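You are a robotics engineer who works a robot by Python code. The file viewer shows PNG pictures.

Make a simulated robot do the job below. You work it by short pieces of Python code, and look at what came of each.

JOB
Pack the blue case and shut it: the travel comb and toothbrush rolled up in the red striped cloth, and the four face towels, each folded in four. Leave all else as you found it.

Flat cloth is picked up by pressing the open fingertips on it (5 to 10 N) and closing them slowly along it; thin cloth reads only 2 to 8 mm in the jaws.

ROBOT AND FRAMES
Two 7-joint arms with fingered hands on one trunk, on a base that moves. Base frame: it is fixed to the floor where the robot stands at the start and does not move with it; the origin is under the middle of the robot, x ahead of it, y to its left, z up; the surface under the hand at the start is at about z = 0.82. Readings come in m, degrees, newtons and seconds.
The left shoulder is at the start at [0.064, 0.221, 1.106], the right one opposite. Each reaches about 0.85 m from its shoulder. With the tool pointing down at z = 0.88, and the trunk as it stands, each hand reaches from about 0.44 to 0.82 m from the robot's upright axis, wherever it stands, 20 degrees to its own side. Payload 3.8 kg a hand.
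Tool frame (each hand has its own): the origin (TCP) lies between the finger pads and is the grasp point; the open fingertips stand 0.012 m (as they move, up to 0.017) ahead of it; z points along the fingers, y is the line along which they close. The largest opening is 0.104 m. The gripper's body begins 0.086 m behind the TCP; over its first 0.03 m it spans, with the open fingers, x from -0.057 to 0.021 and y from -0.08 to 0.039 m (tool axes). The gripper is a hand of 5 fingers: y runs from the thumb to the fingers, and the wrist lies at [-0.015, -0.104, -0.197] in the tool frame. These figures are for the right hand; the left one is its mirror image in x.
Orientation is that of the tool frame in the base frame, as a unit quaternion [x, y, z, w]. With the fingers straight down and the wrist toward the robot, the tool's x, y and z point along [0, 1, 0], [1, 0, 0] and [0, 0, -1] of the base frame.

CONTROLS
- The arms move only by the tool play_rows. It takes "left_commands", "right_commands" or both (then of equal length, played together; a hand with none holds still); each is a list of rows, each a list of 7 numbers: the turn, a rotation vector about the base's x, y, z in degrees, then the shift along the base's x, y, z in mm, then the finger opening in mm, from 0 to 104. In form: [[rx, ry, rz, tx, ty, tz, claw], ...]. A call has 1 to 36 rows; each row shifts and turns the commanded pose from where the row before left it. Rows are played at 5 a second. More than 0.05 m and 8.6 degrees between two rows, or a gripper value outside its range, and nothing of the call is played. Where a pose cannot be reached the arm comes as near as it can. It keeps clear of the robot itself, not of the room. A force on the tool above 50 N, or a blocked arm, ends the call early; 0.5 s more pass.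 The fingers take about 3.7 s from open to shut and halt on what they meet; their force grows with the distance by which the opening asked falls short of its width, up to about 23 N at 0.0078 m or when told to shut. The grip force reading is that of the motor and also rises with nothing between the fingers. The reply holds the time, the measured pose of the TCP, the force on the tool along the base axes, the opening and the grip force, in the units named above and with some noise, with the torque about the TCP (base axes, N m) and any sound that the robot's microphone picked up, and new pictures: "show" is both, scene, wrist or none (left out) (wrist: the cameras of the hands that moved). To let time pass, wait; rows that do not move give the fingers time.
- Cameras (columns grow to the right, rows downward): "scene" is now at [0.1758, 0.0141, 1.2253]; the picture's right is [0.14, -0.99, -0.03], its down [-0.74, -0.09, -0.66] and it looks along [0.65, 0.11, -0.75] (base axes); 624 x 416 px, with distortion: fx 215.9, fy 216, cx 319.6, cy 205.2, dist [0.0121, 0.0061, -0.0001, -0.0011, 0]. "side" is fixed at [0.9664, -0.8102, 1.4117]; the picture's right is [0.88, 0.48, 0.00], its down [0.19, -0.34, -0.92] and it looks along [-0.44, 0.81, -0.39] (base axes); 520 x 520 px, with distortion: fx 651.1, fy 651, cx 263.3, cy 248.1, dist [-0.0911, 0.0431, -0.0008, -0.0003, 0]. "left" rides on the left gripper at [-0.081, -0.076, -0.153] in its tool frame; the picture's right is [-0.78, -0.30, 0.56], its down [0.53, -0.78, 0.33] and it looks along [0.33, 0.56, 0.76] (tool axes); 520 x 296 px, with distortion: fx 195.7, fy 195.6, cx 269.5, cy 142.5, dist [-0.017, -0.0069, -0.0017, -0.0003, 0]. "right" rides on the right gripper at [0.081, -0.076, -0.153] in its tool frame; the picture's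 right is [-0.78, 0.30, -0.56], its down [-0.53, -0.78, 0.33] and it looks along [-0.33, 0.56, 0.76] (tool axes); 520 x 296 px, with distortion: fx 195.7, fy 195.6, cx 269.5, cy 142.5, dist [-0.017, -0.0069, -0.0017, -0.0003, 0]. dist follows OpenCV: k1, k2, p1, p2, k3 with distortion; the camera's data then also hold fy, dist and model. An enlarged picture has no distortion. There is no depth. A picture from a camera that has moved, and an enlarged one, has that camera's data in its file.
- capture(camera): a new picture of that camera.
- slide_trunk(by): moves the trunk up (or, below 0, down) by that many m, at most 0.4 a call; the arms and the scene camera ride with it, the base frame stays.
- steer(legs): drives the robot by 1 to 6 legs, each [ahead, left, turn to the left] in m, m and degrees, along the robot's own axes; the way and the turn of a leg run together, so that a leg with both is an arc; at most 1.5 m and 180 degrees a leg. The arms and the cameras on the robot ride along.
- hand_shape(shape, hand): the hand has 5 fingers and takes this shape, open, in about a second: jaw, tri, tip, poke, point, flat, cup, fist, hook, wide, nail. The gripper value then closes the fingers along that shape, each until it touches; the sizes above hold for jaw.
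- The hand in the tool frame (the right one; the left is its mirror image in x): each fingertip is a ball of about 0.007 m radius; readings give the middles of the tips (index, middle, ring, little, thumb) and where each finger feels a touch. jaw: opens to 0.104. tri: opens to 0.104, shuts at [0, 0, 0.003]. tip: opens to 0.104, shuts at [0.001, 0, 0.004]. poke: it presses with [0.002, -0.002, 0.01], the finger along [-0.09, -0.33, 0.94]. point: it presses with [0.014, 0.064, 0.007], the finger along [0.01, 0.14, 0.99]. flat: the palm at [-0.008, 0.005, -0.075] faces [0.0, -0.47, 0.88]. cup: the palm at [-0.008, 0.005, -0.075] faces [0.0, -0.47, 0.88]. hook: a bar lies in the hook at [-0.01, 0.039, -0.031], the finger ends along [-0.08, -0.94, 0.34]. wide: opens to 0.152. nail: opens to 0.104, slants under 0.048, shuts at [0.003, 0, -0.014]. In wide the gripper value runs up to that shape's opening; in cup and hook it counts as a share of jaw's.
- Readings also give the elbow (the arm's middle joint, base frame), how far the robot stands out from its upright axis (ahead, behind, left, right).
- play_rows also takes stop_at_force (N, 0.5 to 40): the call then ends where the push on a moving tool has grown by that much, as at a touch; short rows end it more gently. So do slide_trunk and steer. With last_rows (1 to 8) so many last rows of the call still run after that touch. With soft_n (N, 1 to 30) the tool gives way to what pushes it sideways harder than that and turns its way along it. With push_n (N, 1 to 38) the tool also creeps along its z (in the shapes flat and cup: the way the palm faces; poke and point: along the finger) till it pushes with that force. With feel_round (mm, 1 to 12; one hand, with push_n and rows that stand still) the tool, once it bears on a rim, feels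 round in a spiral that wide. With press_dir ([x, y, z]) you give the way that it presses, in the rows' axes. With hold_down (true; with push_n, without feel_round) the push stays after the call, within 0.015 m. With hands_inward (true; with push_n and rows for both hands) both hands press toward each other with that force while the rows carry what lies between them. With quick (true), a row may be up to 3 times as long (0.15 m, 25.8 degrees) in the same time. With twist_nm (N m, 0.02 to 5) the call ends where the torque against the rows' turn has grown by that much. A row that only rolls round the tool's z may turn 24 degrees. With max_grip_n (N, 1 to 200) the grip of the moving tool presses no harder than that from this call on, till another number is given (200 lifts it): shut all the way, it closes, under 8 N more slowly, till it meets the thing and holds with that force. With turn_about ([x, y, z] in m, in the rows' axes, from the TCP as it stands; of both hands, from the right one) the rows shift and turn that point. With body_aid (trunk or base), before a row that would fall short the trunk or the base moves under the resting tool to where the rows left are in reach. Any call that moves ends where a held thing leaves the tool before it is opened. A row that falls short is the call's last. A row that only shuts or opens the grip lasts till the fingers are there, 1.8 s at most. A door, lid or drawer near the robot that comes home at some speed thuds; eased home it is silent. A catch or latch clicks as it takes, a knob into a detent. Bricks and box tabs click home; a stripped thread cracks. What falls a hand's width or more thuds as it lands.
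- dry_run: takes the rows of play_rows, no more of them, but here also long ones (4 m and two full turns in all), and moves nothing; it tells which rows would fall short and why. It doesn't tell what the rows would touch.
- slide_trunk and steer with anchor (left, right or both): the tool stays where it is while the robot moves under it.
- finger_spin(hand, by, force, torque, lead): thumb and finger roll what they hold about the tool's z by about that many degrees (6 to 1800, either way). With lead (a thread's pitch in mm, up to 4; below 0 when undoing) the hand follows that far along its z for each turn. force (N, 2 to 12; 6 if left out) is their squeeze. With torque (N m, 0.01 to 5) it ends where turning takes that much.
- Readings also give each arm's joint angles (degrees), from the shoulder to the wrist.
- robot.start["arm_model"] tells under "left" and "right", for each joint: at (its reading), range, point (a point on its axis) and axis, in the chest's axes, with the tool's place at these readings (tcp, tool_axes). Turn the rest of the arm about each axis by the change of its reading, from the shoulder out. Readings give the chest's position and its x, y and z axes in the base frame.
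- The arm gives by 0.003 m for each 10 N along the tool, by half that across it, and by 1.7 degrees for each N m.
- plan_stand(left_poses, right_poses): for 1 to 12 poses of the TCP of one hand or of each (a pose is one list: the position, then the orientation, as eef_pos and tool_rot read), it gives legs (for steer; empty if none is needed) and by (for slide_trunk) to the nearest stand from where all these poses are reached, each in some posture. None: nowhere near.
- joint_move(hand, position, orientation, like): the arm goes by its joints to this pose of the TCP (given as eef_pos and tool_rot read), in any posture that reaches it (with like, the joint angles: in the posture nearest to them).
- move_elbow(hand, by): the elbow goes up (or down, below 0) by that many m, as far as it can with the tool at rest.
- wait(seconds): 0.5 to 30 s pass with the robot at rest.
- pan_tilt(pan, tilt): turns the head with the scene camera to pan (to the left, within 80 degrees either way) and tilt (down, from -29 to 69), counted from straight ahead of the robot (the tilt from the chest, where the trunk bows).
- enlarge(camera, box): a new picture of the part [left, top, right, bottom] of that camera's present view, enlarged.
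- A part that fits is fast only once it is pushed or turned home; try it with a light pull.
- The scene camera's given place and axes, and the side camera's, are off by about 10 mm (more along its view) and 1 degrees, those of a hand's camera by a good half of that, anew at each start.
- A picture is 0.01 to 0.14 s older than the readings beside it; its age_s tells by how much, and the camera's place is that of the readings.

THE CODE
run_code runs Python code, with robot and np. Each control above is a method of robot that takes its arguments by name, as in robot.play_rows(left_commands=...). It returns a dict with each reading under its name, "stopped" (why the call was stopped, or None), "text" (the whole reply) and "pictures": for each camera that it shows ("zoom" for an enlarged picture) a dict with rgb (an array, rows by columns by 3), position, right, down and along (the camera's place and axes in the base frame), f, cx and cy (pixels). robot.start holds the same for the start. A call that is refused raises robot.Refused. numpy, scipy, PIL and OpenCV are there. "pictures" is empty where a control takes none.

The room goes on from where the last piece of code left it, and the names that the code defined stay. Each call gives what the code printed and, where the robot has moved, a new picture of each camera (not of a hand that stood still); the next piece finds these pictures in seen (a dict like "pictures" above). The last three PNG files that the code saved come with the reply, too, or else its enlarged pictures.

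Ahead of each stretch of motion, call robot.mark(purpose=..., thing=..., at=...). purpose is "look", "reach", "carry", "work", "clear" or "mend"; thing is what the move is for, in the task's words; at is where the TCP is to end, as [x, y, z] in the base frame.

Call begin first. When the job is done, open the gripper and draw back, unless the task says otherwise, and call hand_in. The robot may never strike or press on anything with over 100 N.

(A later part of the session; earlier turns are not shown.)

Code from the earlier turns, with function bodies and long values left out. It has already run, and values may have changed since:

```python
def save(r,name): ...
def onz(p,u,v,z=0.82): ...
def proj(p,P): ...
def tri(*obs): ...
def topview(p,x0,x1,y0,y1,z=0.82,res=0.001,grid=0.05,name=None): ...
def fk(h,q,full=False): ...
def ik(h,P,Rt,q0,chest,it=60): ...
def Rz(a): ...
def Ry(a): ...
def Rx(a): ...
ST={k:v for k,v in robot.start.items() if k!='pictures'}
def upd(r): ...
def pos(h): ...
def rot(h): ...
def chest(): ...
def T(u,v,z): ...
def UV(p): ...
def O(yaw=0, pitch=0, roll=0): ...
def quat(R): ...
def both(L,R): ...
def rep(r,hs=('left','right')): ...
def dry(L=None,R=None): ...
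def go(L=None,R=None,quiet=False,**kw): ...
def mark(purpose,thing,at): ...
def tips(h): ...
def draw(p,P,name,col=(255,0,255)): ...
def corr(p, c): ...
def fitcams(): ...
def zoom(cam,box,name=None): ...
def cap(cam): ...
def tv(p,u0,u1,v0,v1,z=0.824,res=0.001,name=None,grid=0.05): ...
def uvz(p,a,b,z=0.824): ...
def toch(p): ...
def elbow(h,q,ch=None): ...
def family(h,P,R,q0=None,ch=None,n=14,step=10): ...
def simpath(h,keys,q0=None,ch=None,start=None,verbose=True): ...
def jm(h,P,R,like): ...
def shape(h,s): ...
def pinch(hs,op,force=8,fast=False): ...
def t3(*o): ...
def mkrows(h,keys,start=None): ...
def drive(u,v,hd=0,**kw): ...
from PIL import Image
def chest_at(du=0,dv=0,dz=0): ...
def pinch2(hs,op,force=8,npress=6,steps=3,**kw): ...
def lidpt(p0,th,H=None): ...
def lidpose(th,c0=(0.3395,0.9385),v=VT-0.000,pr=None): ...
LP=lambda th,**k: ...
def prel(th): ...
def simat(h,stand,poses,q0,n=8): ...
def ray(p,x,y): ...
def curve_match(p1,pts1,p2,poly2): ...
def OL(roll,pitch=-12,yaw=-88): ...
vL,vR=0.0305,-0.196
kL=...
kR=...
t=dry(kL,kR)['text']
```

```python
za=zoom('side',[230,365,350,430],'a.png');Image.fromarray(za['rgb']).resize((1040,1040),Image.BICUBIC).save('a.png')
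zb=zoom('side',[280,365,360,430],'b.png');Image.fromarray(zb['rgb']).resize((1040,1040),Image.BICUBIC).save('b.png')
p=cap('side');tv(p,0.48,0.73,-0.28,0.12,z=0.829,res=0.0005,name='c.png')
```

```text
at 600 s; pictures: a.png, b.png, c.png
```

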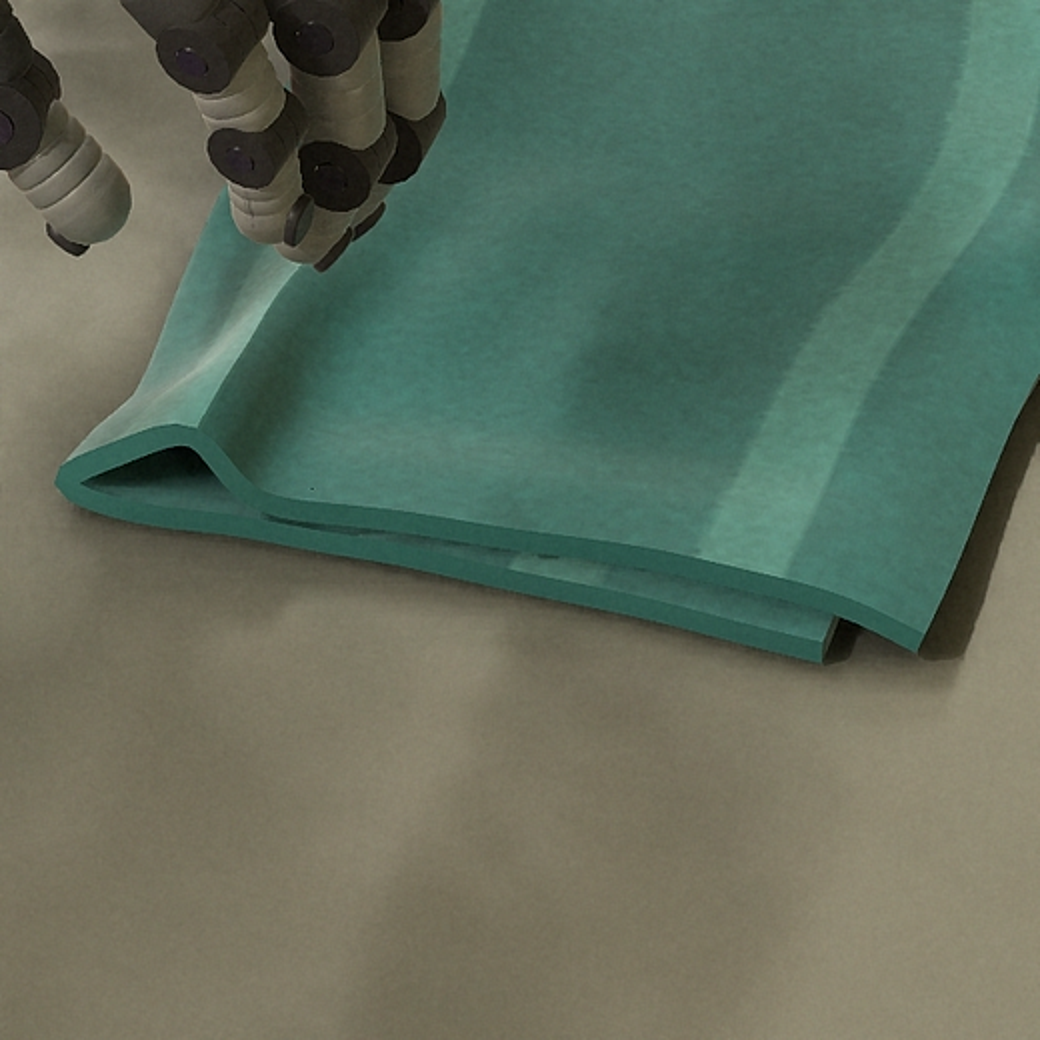

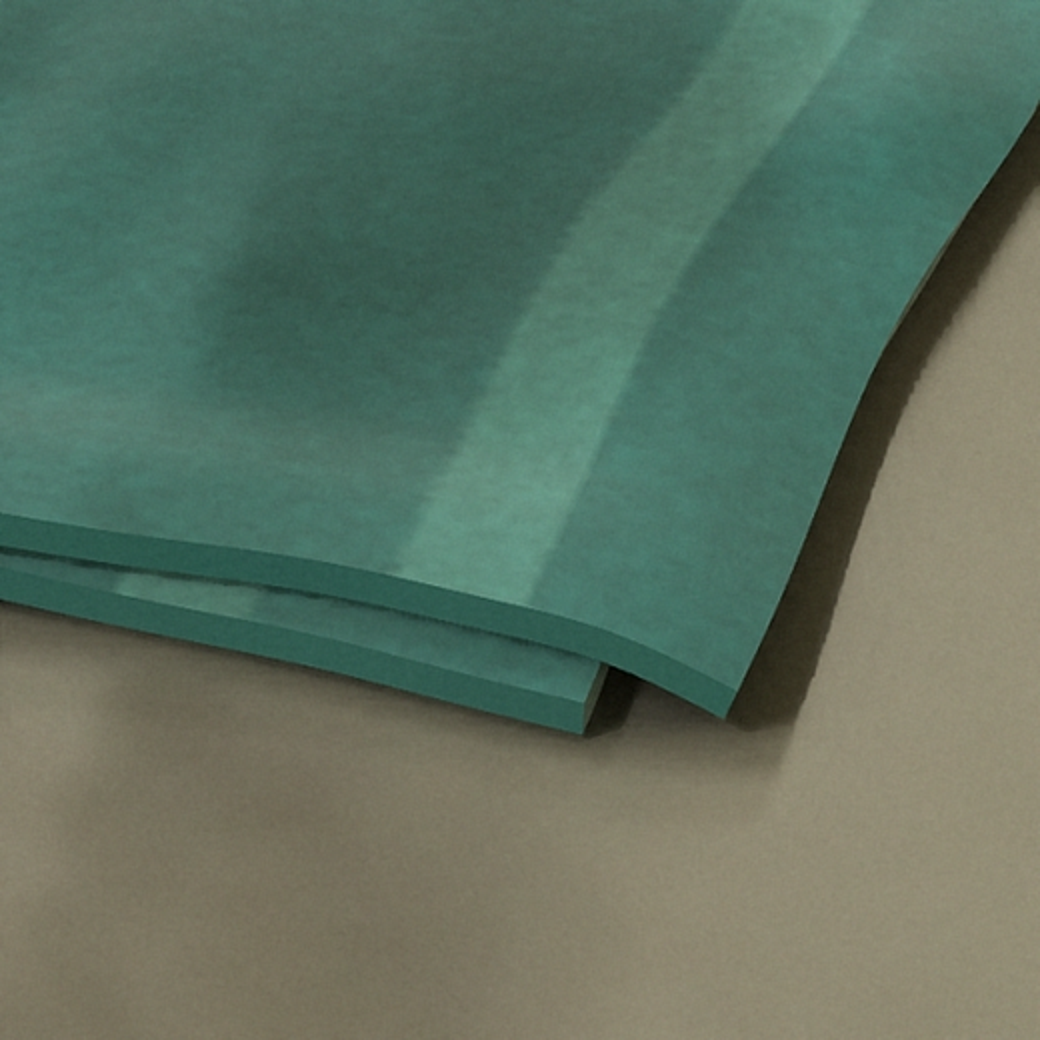

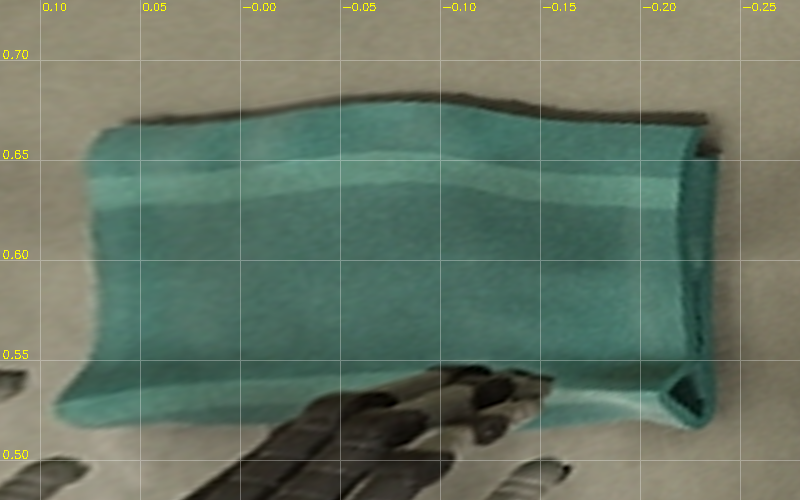

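```python
mark('reach','teal face towel',T(0.582,-0.081,0.84))
kL=[(7,T(0.555,0.010,0.930),O(-45,-8),54),(7,T(0.580,-0.070,0.885),O(-90,-0.5),60)]
kR=[(7,T(0.515,-0.270,0.945),O(40,-8),54),(7,T(0.490,-0.300,0.950),O(85,-1),60)]
t=dry(kL,kR)['text'];print(t[:200]);simpath('left',kL);simpath('right',kR)
if t.startswith('every row'):
    r=go(kL,kR)
    p=cap('scene');tv(p,0.48,0.73,-0.28,0.12,z=0.83,res=0.0005,name='c.png')
```

```text
every row is in reach
left fingertips at the last pose, as now bent (base frame): [[0.582, 0.013, 0.882], [0.598, 0.016, 0.882], [0.614, 0.018, 0.886], [0.629, 0.02, 0.898], [0.577, 0.066, 0.882]]
right fingertips at the last pose, as now bent (base frame): [[0.529, -0.177, 0.946], [0.546, -0.175, 0.946], [0.563, -0.174, 0.95], [0.578, -0.171, 0.962], [0.541, -0.229, 0.946]]
every row is in reach
left fingertips at the last pose, as now bent (base frame): [[0.582, 0.013, 0.882], [0.598, 0.016, 0.882], [0.614, 0.018, 0.886], [0.629, 0.02, 0.898], [0.577, 0.066, 0.882]]
rig
left max err 0.0000 lowest elbow 0.993 [ 52.  22. -53.  74.  79. -72. -56.] [0.323  0.2215 1.074 ]
right max err 0.0001 lowest elbow 1.069 [ 58.  68. -65. 105. 108. -64. -60.] [ 0.2089 -0.5678  1.1762]
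t 602.9 stopped: None
  left uvz [ 0.5798 -0.07    0.8855] ypr [-89.8  -0.3  -0.1] F [-0.3, -0.4, -0.4] open 0.0589 grip 0.0 q [51.4, 21.3, -51.6, 74.1, 77.7, -72.9, -55.2]
  right uvz [ 0.4896 -0.2997  0.9502] ypr [85.2 -1.  -0.1] F [0.1, -0.1, -0.2] open 0.0589 grip 0.0 q [56.8, 67.9, -63.3, 105.0, 107.9, -64.1, -60.0]
   > left joints allow a turn about the tool's z of: [60.0, -160.0]
   > right joints allow a turn about the tool's z of: [190.0, -140.0]
at 603 s; pictures: scene, right, left, side, c.png
```

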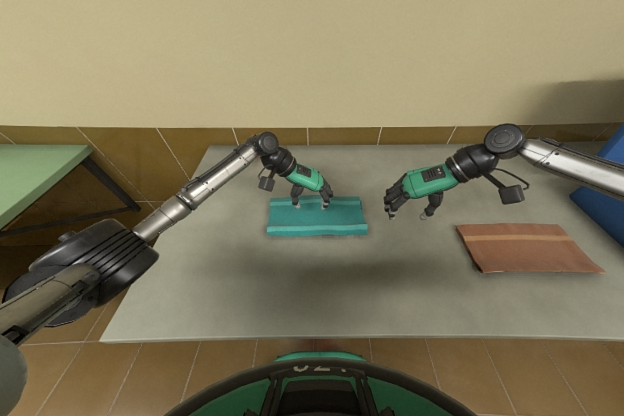

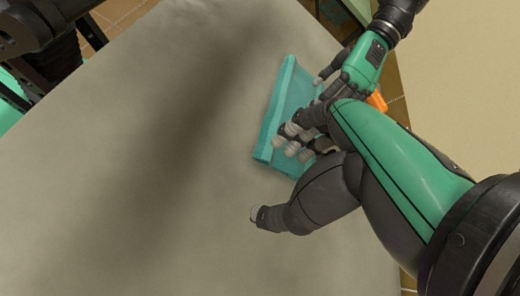

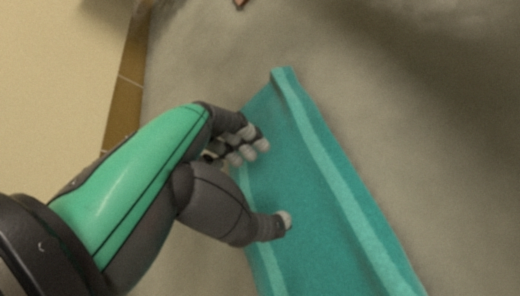

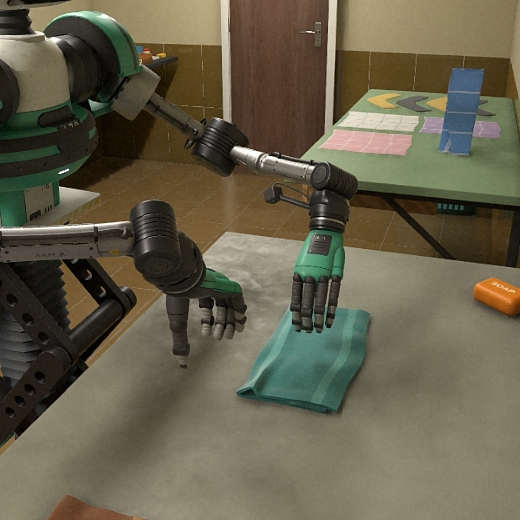

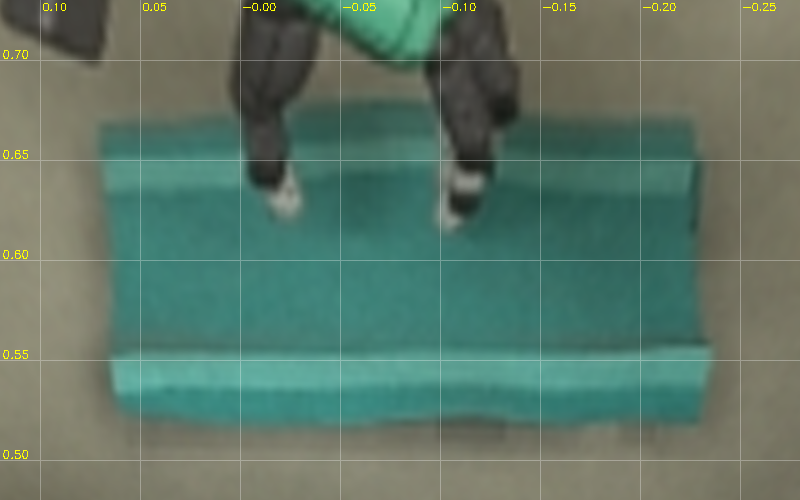

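```python
r=go([(2,T(0.582,-0.081,0.860),None,60),(3,T(0.582,-0.082,0.840),None,60)],None,quiet=True)
mark('work','teal face towel (second fold)',T(0.582,-0.082,0.838))
r=pinch2(('left',),60,8,npress=4,steps=4)
z1=zoom('left',[120,30,420,290],'a.png');z3=zoom('side',[220,270,400,430],'b.png')
```

```text
t 605.5 stopped: None
  left uvz [ 0.5821 -0.083   0.8387] ypr [-90.1  -0.7   0.1] F [-0.8, 0.2, 7.3] open 0.0605 grip 0.0 q [49.5, 17.1, -52.6, 66.0, 76.7, -68.6, -61.0]
   > left_mean force: [-0.23, 0.37, 5.38]
   > right_mean force: [0.18, -0.18, 0.15]
   > left joints allow a turn about the tool's z of: [40.0, -170.0]
t 608.2 stopped: None
  left uvz [ 0.582  -0.0851  0.8383] ypr [-90.1  -0.8   0.2] F [1.2, -1.4, 8.4] open 0.0147 grip 23.1 q [49.5, 16.9, -52.6, 66.0, 76.6, -68.4, -61.0]
   > left_mean force: [0.03, -1.58, 7.56]
   > right_mean force: [0.17, -0.17, 0.18]
   > left joints allow a turn about the tool's z of: [40.0, -170.0]
at 608 s; pictures: scene, left, side, a.png, b.png
```

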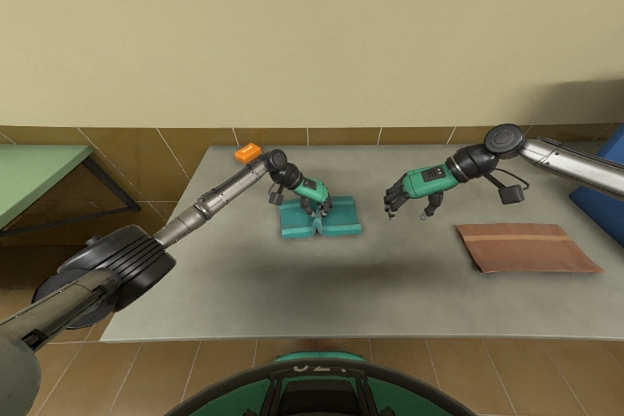

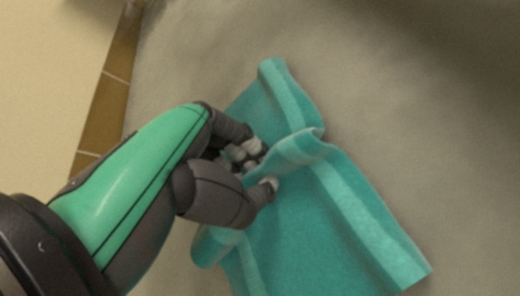

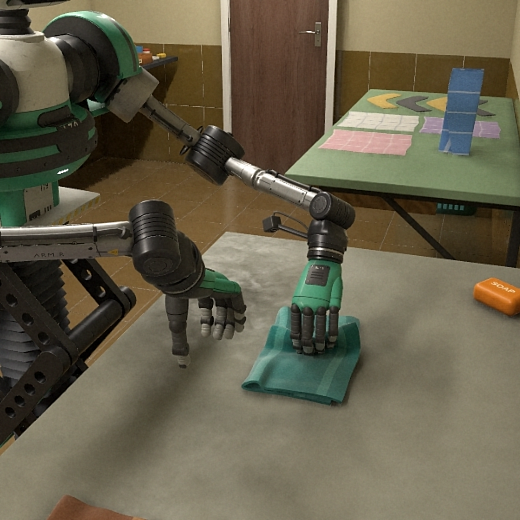

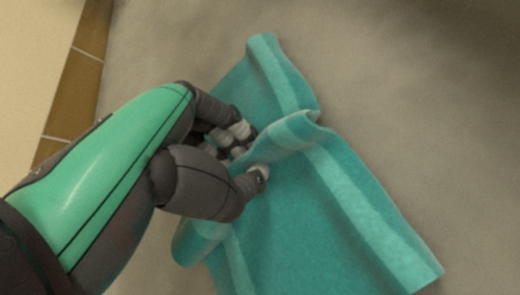

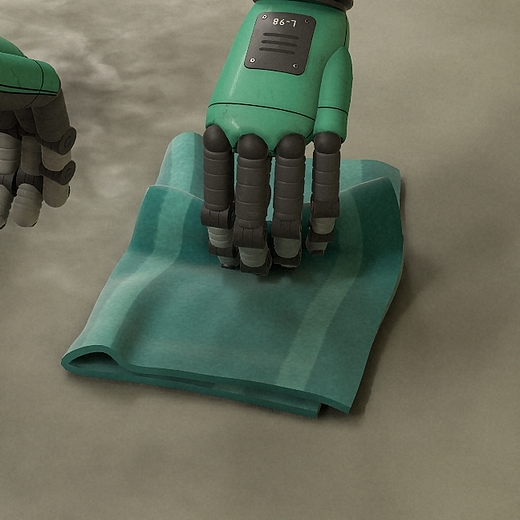

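```python
mark('carry','teal face towel',T(0.445,-1.10,0.89))
kL=[(3,T(0.581,-0.083,0.865),O(-90,-0.5),None),(7,T(0.565,-0.060,0.995),O(-90,0),None),(6,T(0.516,0.064,1.110),O(-90,3),None)]
t=dry(kL,None)['text'];print(t[:22])
r=go(kL,None)
z3=zoom('side',[150,130,330,330],'b.png')
if not r['stopped'] and ST['left_opening' if 'left_opening' in ST else [k for k in ST if k.startswith('left') and 'open' in k][0]]>0.002:
    mark('reach','orange face towel',T(0.467,-0.646,0.84))
    drive(0.04,-0.50,0)
    p=cap('scene');tv(p,0.35,0.62,-0.85,-0.45,z=0.83,res=0.0005,name='c.png')
```

```text
every row is in reach
left fingertips at the last pose, as now bent (base frame): [[0.49, 0.146, 1.101], [0.509, 0.15, 1.101], [0.524, 0.158, 1.104], [0.539, 0.158, 1.117], [0.491, 0.168, 1.107]]
every row is in reach

t 612.0 stopped: None
  left uvz [0.516  0.0674 1.1055] ypr [-89.9   3.3   0.1] F [-0.1, -0.4, -0.5] open 0.0067 grip 23.4 q [59.7, 43.7, -34.9, 101.9, 94.5, -98.1, -40.0]
   > left joints allow a turn about the tool's z of: [130.0, -220.0]
t 615.2 stopped: None
  left uvz [ 0.4826 -0.3469  1.1049] ypr [-90.    3.2  -0. ] F [-0.5, -0.2, -0.3] open 0.0067 grip 22.5 q [59.7, 43.6, -35.0, 101.9, 94.5, -98.1, -39.9]
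  right uvz [ 0.456  -0.7136  0.9504] ypr [85.  -1.  -0.1] F [-0.1, -0.3, 0.1] open 0.0589 grip 0.1 q [56.8, 67.9, -63.3, 105.0, 107.9, -64.1, -59.9]
robot uv [ 0.0398 -0.4991] hd -0.6 [0.51, 0.36, 0.49, 0.55]
at 615 s; pictures: scene, right, left, side, b.png, c.png
```

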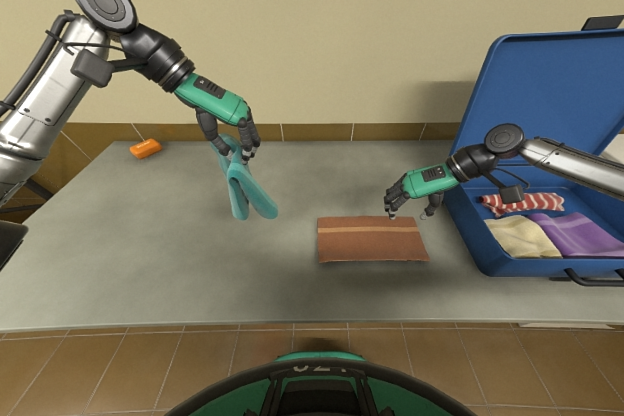

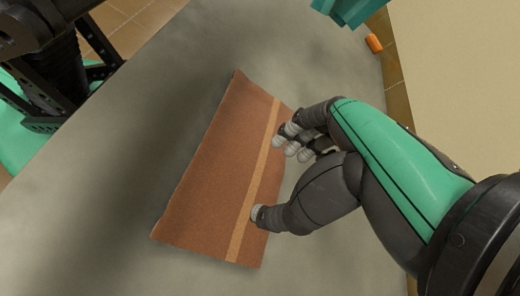

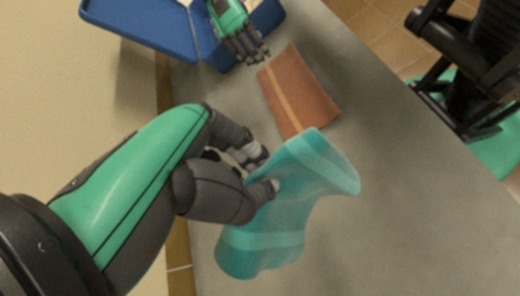

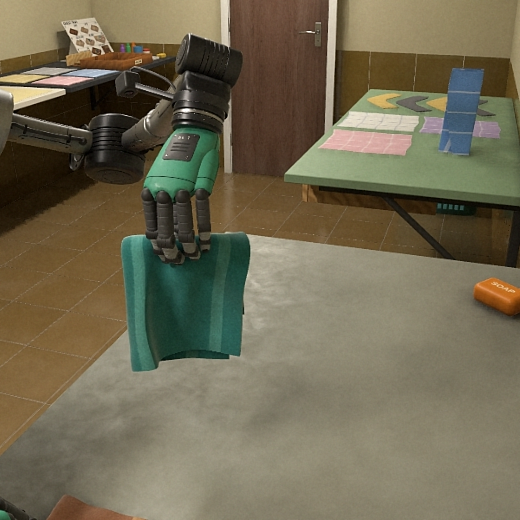

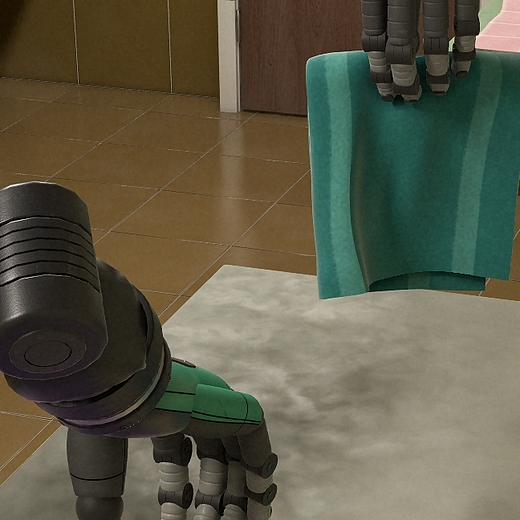

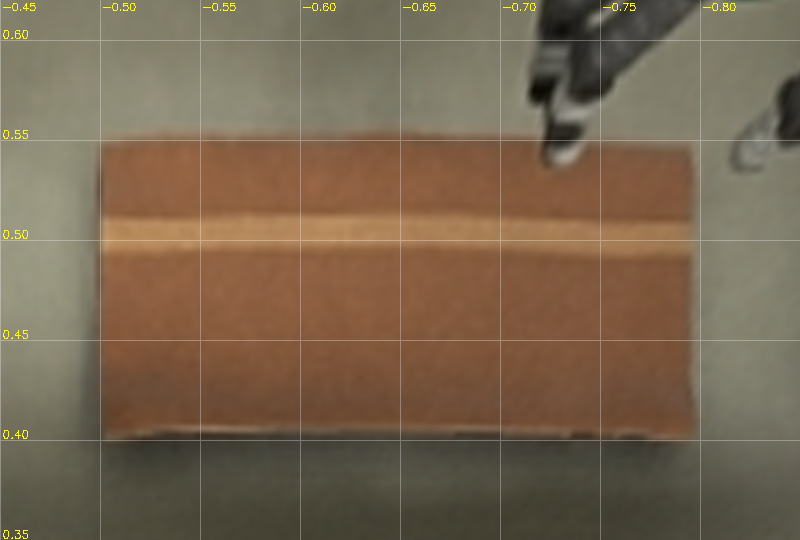

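```python
k=[(4,T(0.464,-0.658,0.880),O(90,-0.5),60),(4,T(0.466,-0.6485,0.840),None,60)]
t=dry(None,k)['text'];print(t[:22]);simpath('right',k)
r=go(None,k,quiet=True)
mark('work','orange face towel (second fold)',T(0.466,-0.6485,0.838))
r=pinch2(('right',),60,8,npress=4,steps=4)
z1=zoom('right',[100,30,400,290],'a.png');z2=zoom('scene',[300,190,450,290],'c.png')
```

```text
every row is in reach
right fingertips at the last pose, as now bent (base frame): [[0.567, -0.515, 0.836], [0.584, -0.512, 0.836], [0.6, -0.509, 0.84], [0.614, -0.503, 0.852], [0.587, -0.587, 0.836]]
every row is in reach

right max err 0.0002 lowest elbow 1.118 [ 52.  52. -70.  93.  99. -57. -65.] [ 0.2168 -0.9333  1.1183]
t 621.2 stopped: None
  right uvz [ 0.4666 -0.6486  0.8366] ypr [90.1 -0.7 -0.2] F [-1.1, -1.5, 6.7] open 0.0595 grip 0.0 q [50.3, 51.4, -68.6, 92.6, 98.3, -57.6, -65.4]
   > left_mean force: [-0.31, -0.32, -0.61]
   > right_mean force: [-0.55, -0.91, 4.28]
   > right joints allow a turn about the tool's z of: [160.0, -130.0]
t 623.9 stopped: None
  right uvz [ 0.4674 -0.6468  0.8367] ypr [90.1 -1.1 -0.5] F [0.2, 2.1, 9.9] open 0.0134 grip 23.0 q [50.2, 51.3, -68.4, 92.5, 98.5, -57.4, -65.7]
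   > left_mean force: [-0.32, -0.27, -0.6]
   > right_mean force: [-0.28, 1.43, 8.05]
   > right joints allow a turn about the tool's z of: [160.0, -130.0]
at 624 s; pictures: scene, right, side, a.png, c.png
```

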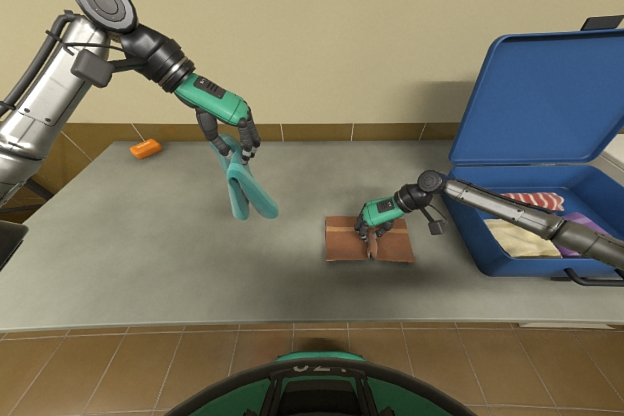

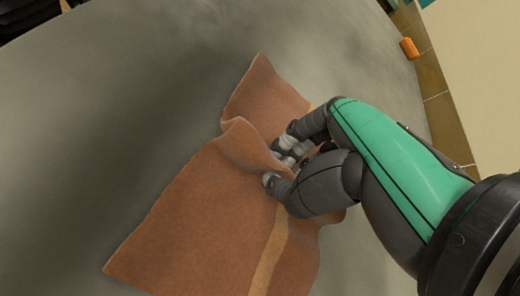

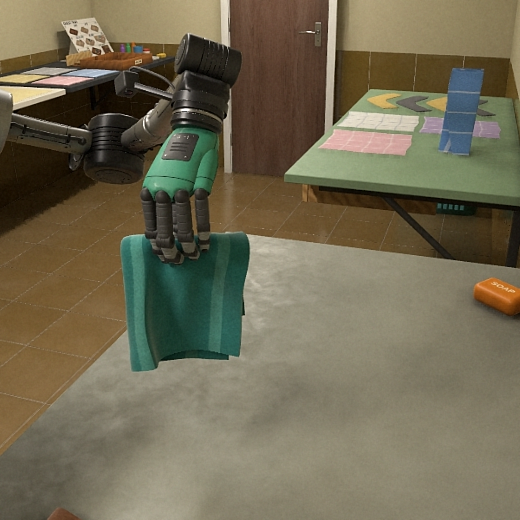

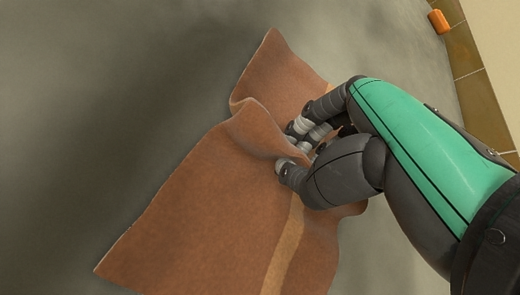

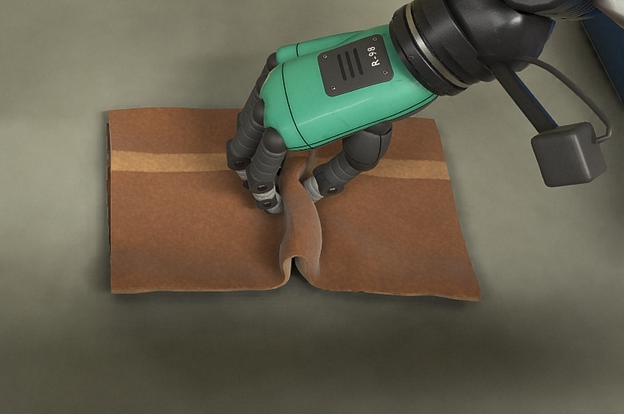

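```python
mark('carry','orange face towel',T(0.445,-1.16,0.89))
k=[(3,T(0.467,-0.648,0.865),O(90,-0.5),None),(7,T(0.474,-0.650,0.995),O(90,0),None),(5,T(0.482,-0.658,1.110),O(90,3),None)]
t=dry(None,k)['text'];print(t[:22])
r=go(None,k)
z1=zoom('right',[100,30,400,290],'a.png');z2=zoom('scene',[200,100,450,266],'c.png')
```

```text
every row is in reach
right fingertips at the last pose, as now bent (base frame): [[0.587, -0.546, 1.1], [0.604, -0.543, 1.1], [0.622, -0.545, 1.103], [0.636, -0.54, 1.116], [0.596, -0.566, 1.106]]
every row is in reach

t 627.5 stopped: None
  right uvz [ 0.4812 -0.661   1.105 ] ypr [90.   3.4  0.6] F [0.0, -0.3, -0.6] open 0.0045 grip 22.9 q [76.2, 53.5, -58.2, 100.5, 107.5, -85.9, -44.0]
   > right joints allow a turn about the tool's z of: [220.0, -130.0]
at 628 s; pictures: scene, right, side, a.png, c.png
```

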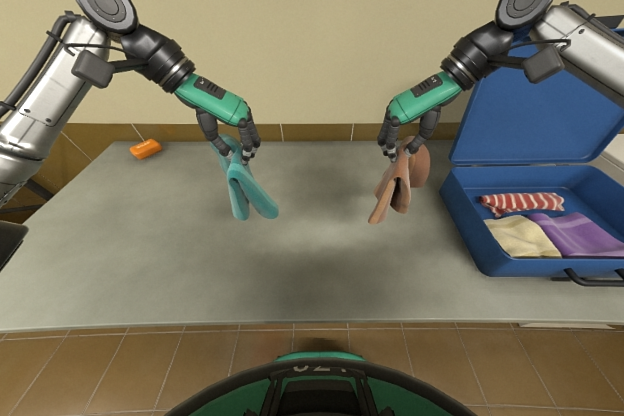

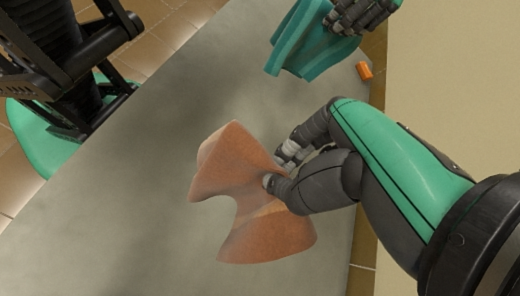

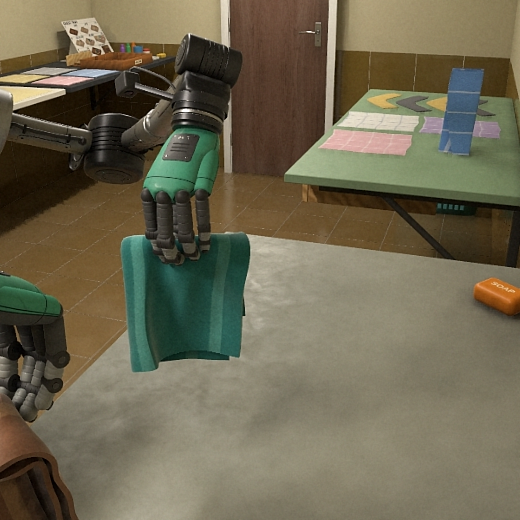

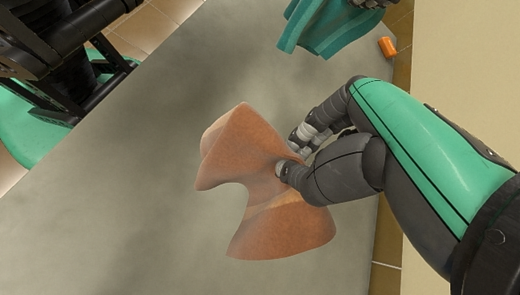

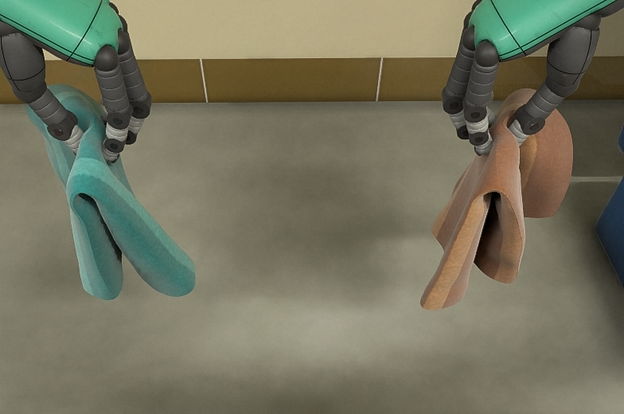

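```python
drive(0.0,-1.130,0)
zs=zoom('scene',[240,170,410,283],'a.png');zr=zoom('right',[130,60,330,270],'b.png');zl=zoom('left',[200,40,420,260],'c.png')
Image.fromarray(zs['rgb']).resize((1248,828),Image.BICUBIC).save('a.png');Image.fromarray(zr['rgb']).resize((1040,590),Image.BICUBIC).save('b.png');Image.fromarray(zl['rgb']).resize((1040,590),Image.BICUBIC).save('c.png')
```

```text
t 633.7 stopped: None
  left uvz [ 0.4414 -0.9726  1.1053] ypr [-89.7   3.3  -0. ] F [-0.6, -0.3, -0.5] open 0.0067 grip 22.7 q [59.6, 43.6, -35.0, 101.9, 94.5, -98.1, -39.9]
  right uvz [ 0.4412 -1.2855  1.1051] ypr [90.3  3.4  0.4] F [0.1, -0.3, -0.4] open 0.0045 grip 22.9 q [76.2, 53.5, -58.2, 100.6, 107.5, -86.0, -43.9]
robot uv [-0.0052 -1.1266] hd -0.1 [0.51, 0.36, 0.49, 0.52]
at 634 s; pictures: scene, right, left, side, a.png, b.png, c.png
```

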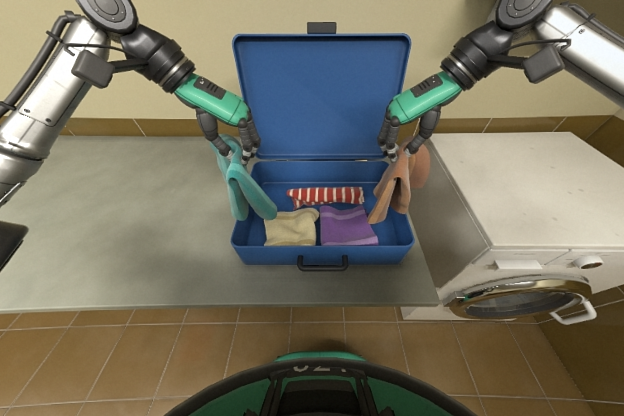

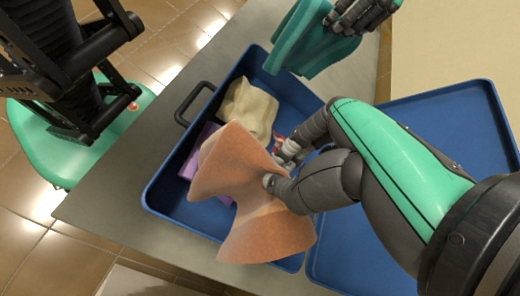

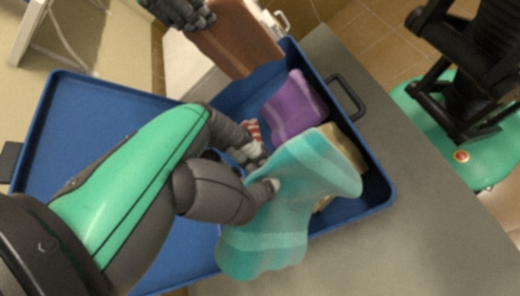

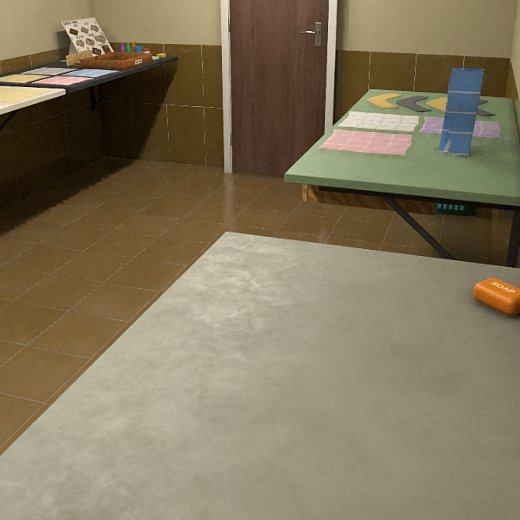

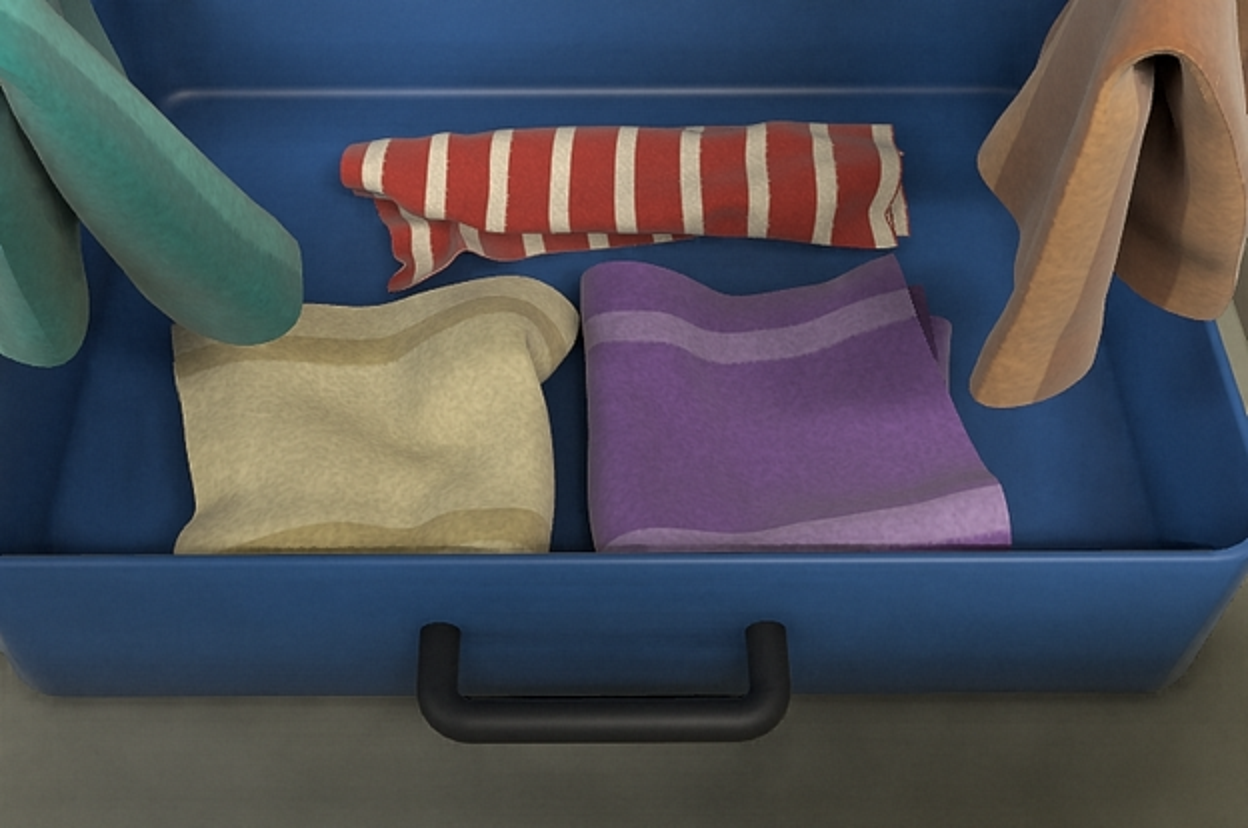

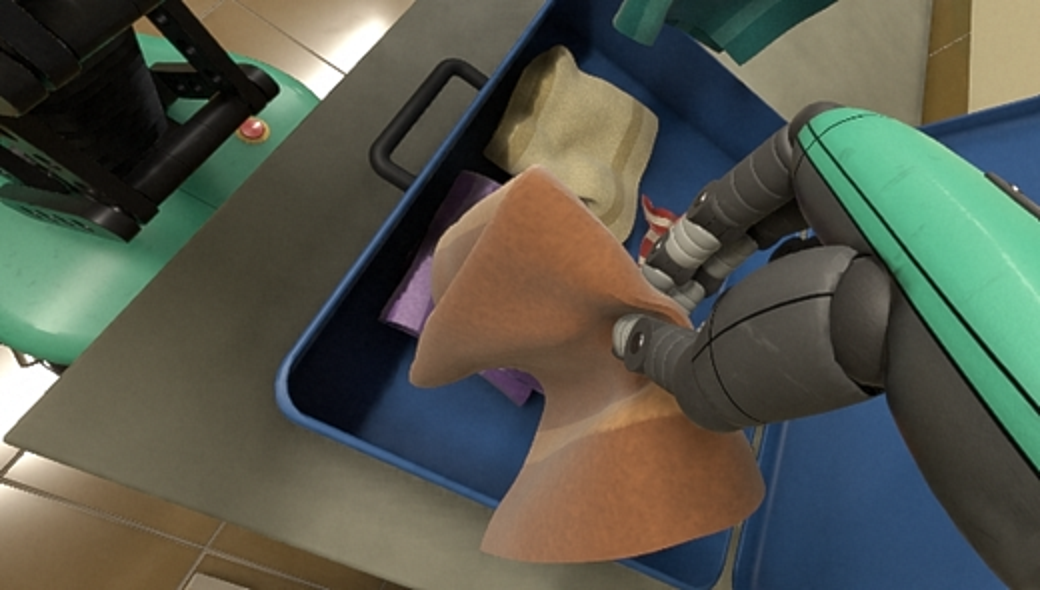

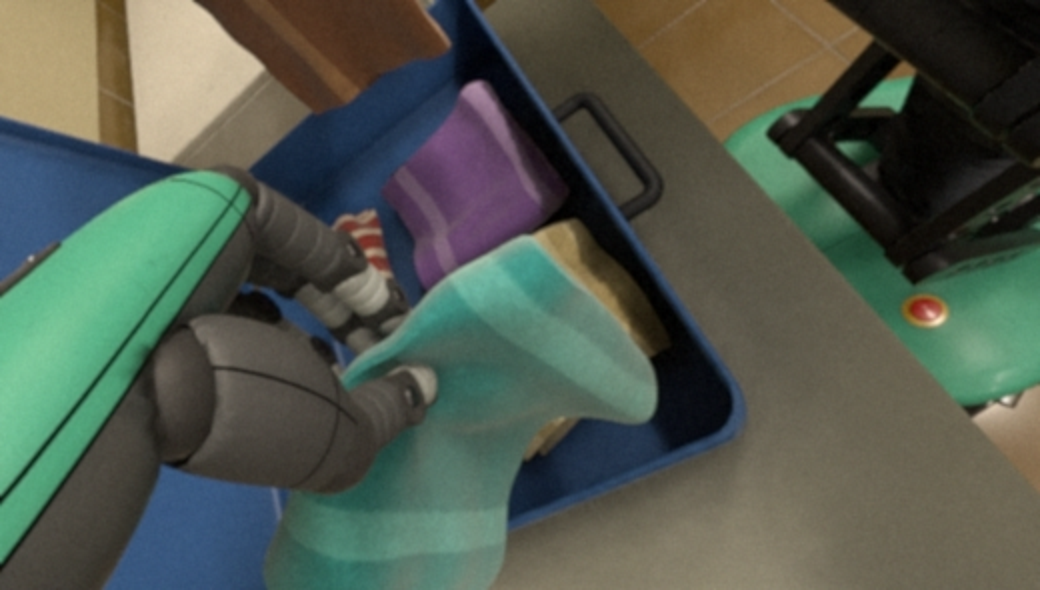

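```python
print('yellow far-left',t3((zs,173/2,325/2),(zr,658/2,120/2)))
print('purple far-right',t3((zs,893/2,254/2),(zl,384/2,190/2)))
print('purple near-right stripe',t3((zs,1001/2,486/2),(zl,462/2,90/2)),t3((zs,1001/2,486/2),(zr,418/2,333/2)))
print('purple stripe at fold',t3((zs,600/2,312/2),(zl,437/2,272/2)))
print('yellow bulge',t3((zs,520/2,335/2),(zr,596/2,205/2)))
z4=zoom('scene',[355,125,445,230],'a.png');Image.fromarray(z4['rgb']).resize((1248,828),Image.BICUBIC).save('a.png')
```

```text
yellow far-left (array([ 0.5099, -0.9629,  0.8523]), [0.0032, 0.0032])
purple far-right (array([ 0.5212, -1.2581,  0.8732]), [0.0005, 0.0005])
purple near-right stripe (array([ 0.3972, -1.275 ,  0.897 ]), [0.001, 0.001]) (array([ 0.4059, -1.2758,  0.886 ]), [0.0032, 0.0032])
purple stripe at fold (array([ 0.5037, -1.1406,  0.8648]), [0.003, 0.003])
yellow bulge (array([ 0.4833, -1.107 ,  0.874 ]), [0.0011, 0.0011])
at 637 s; pictures: a.png
```

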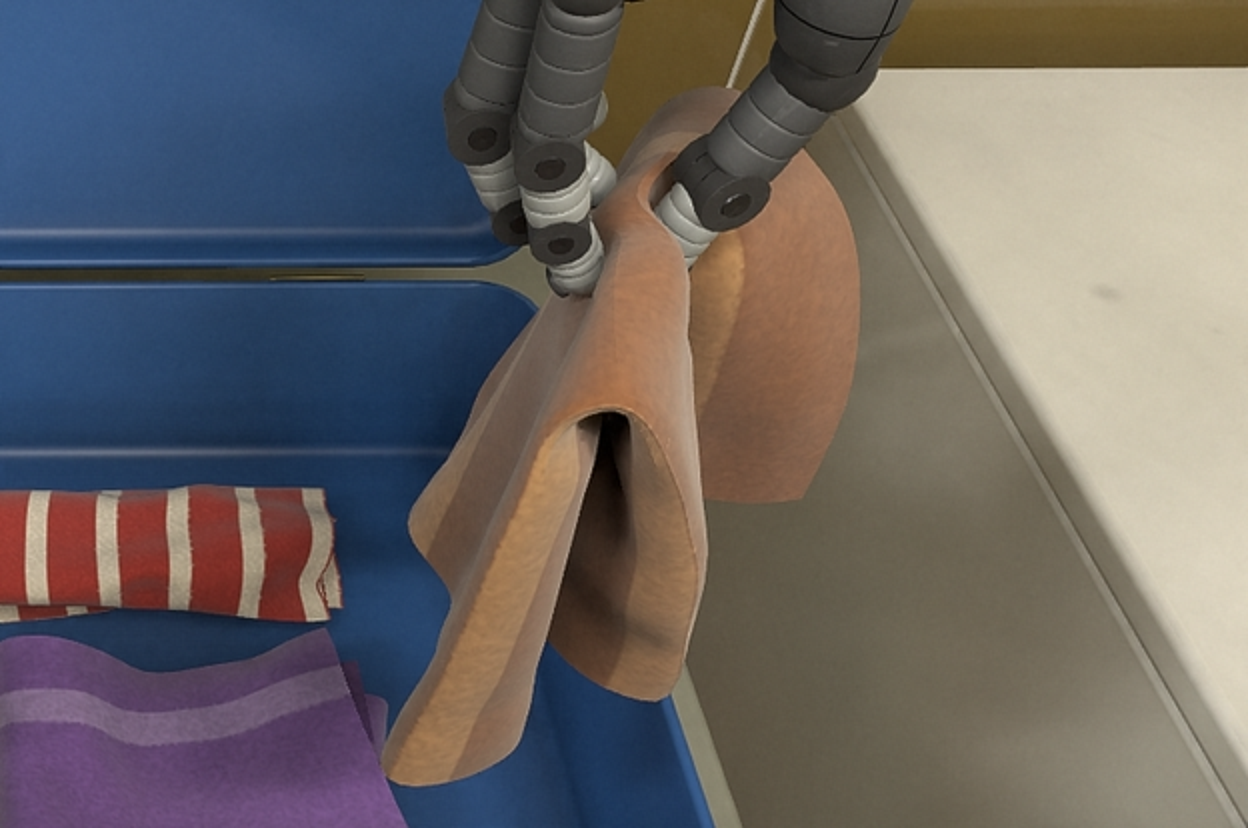

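```python
print('flare',t3((z4,803/2,498/2),(zr,482/2,550/2)))
print('near trailing',t3((z4,665/2,700/2),(zr,420/2,385/2)))
print('near leading',t3((z4,388/2,770/2),(zl,450/2,45/2)))
print('far leading',t3((z4,410/2,525/2),(zl,315/2,112/2)))
print('teal lead near',t3((zs,265/2,343/2),(zr,630/2,42/2)),'teal lead far',uvz(zr,740/2,65/2,0.965))
```

```text
flare (array([ 0.4597, -1.3678,  1.0063]), [0.004, 0.004])
near trailing (array([ 0.4059, -1.3184,  0.9817]), [0.0059, 0.0059])
near leading (array([ 0.3804, -1.2404,  0.9775]), [0.0003, 0.0003])
far leading (array([ 0.4963, -1.2716,  0.9764]), [0.0156, 0.0156])
teal lead near (array([ 0.419 , -1.0268,  0.9631]), [0.0069, 0.0069]) teal lead far [ 0.5226 -0.9514  0.965 ]
at 637 s; pictures: none, as the robot has not moved
```

```python
mark('carry','orange face towel',T(0.47,-0.995,0.90))
U=0.470
kR=[(4,T(U-0.01,-1.215,1.05),O(90,8),None),(3,T(U,-1.185,1.003),O(90,14),None),(3,T(U,-1.138,0.985),O(90,19),None),(3,T(U,-1.090,0.962),O(90,22),None),(3,T(U,-1.040,0.931),O(90,25),None),(4,T(U,-0.996,0.902),O(90,25),None)]
kL=[(10,T(0.435,-0.790,1.105),O(-90,0),None),(10,None,None,None)]
t=dry(kL,kR)['text'];print(t[:300]);simpath('right',kR);simpath('left',kL)
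if t.startswith('every row'):
    r=go(kL,kR)
    z1=zoom('right',[100,30,400,290],'a.png');z2=zoom('scene',[235,165,405,278],'b.png');z3=zoom('left',[130,0,400,200],'c.png')
```

```text
every row is in reach
left fingertips at the last pose, as now bent (base frame): [[0.573, -0.708, 1.102], [0.588, -0.705, 1.101], [0.604, -0.695, 1.105], [0.618, -0.693, 1.118], [0.572, -0.688, 1.105]]
right fingertips at the last pose, as now bent (base frame): [[0.646, -0.881, 0.894], [0.658, -0.879, 0.893], [0.675, -0.881, 0.901], [0.688, -0.873, 0.911], [0.65, -0.897, 0.903]]
every row is in reach
left fingertips at the last pose, as now bent (base frame): [[0.573, -0.708, 1.102], [0.588, -0.705, 1.101], [0.604, -0.695, 1.105], [0.618, -0.693, 1.118], [0.572, -0.688, 1.105]]
right fingertips at the last pose, as now bent (base frame): [[0.646, -0.881, 0.894], [0.658, -0.
right max err 0.0003 lowest elbow 1.160 [ 75.  -9. -84.  50.  77. -75. -32.] [ 0.2929 -1.2728  1.1603]
left max err 0.0002 lowest elbow 1.142 [  51.   62.  -23.   89.  106. -105.  -65.] [ 0.1528 -0.6539  1.1642]
t 641.8 stopped: None
  left uvz [ 0.4351 -0.789   1.1053] ypr [-90.1   0.2  -0.1] F [-0.6, -0.4, -0.6] open 0.0064 grip 23.3 q [50.6, 61.2, -22.0, 89.3, 105.8, -105.4, -64.6]
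  right uvz [ 0.4699 -0.9954  0.9019] ypr [89.9 25.  -0.1] F [-0.2, -0.8, -0.1] open 0.0038 grip 23.1 q [77.0, -8.8, -86.9, 50.8, 80.4, -73.8, -31.4]
   > left joints allow a turn about the tool's z of: [100.0, -240.0]
   > right joints allow a turn about the tool's z of: [100.0, -20.0]
at 642 s; pictures: scene, right, left, side, a.png, b.png, c.png
```

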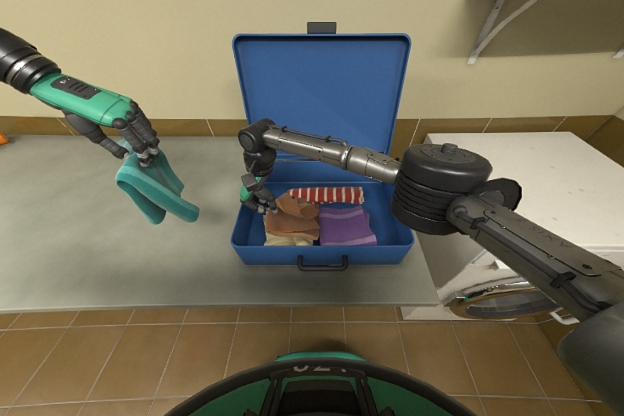

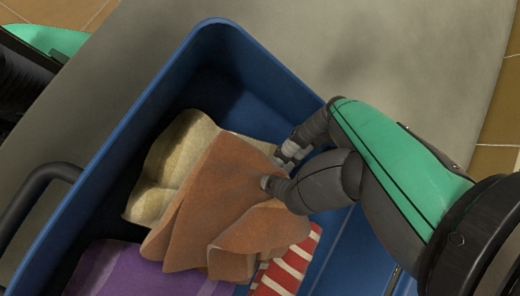

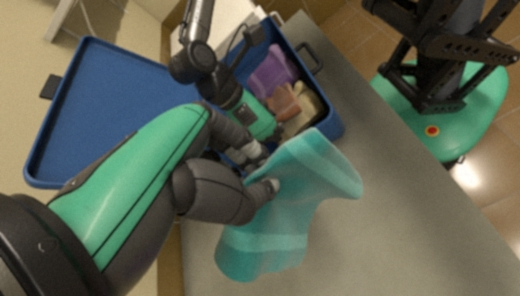

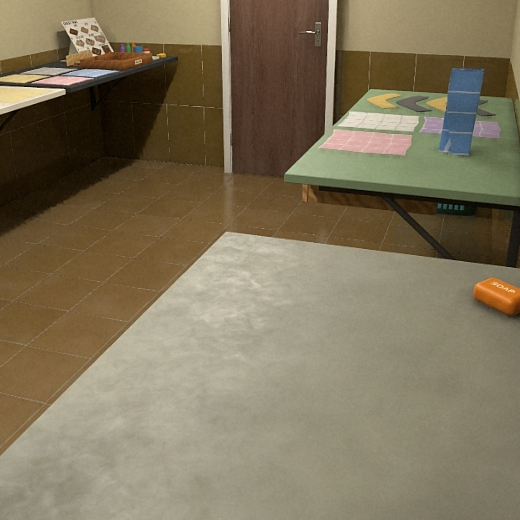

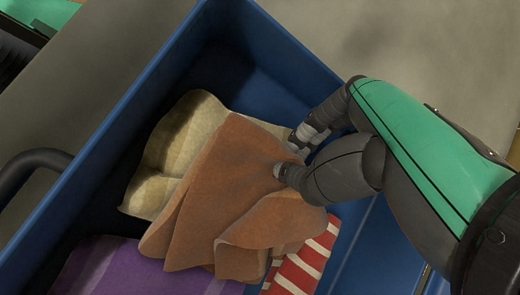

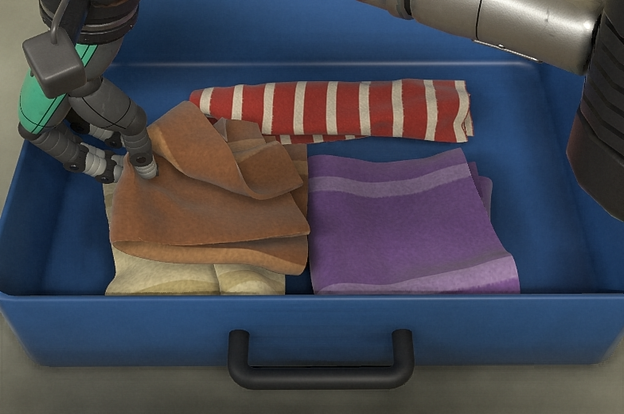

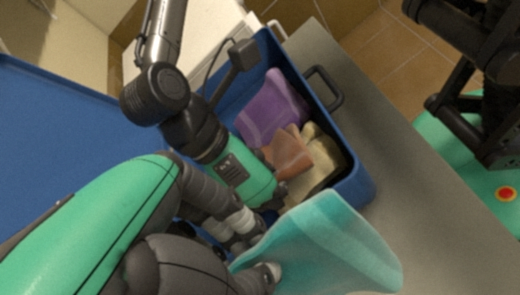

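```python
z1=zoom('right',[130,130,330,296],'a.png');z2=zoom('scene',[258,185,328,240],'b.png');z3=zoom('left',[240,60,340,150],'c.png')
Image.fromarray(z1['rgb']).resize((1040,590),Image.BICUBIC).save('a.png');Image.fromarray(z2['rgb']).resize((1248,828),Image.BICUBIC).save('b.png');Image.fromarray(z3['rgb']).save('c.png')
```

```text
at 642 s; pictures: a.png, b.png, c.png
```

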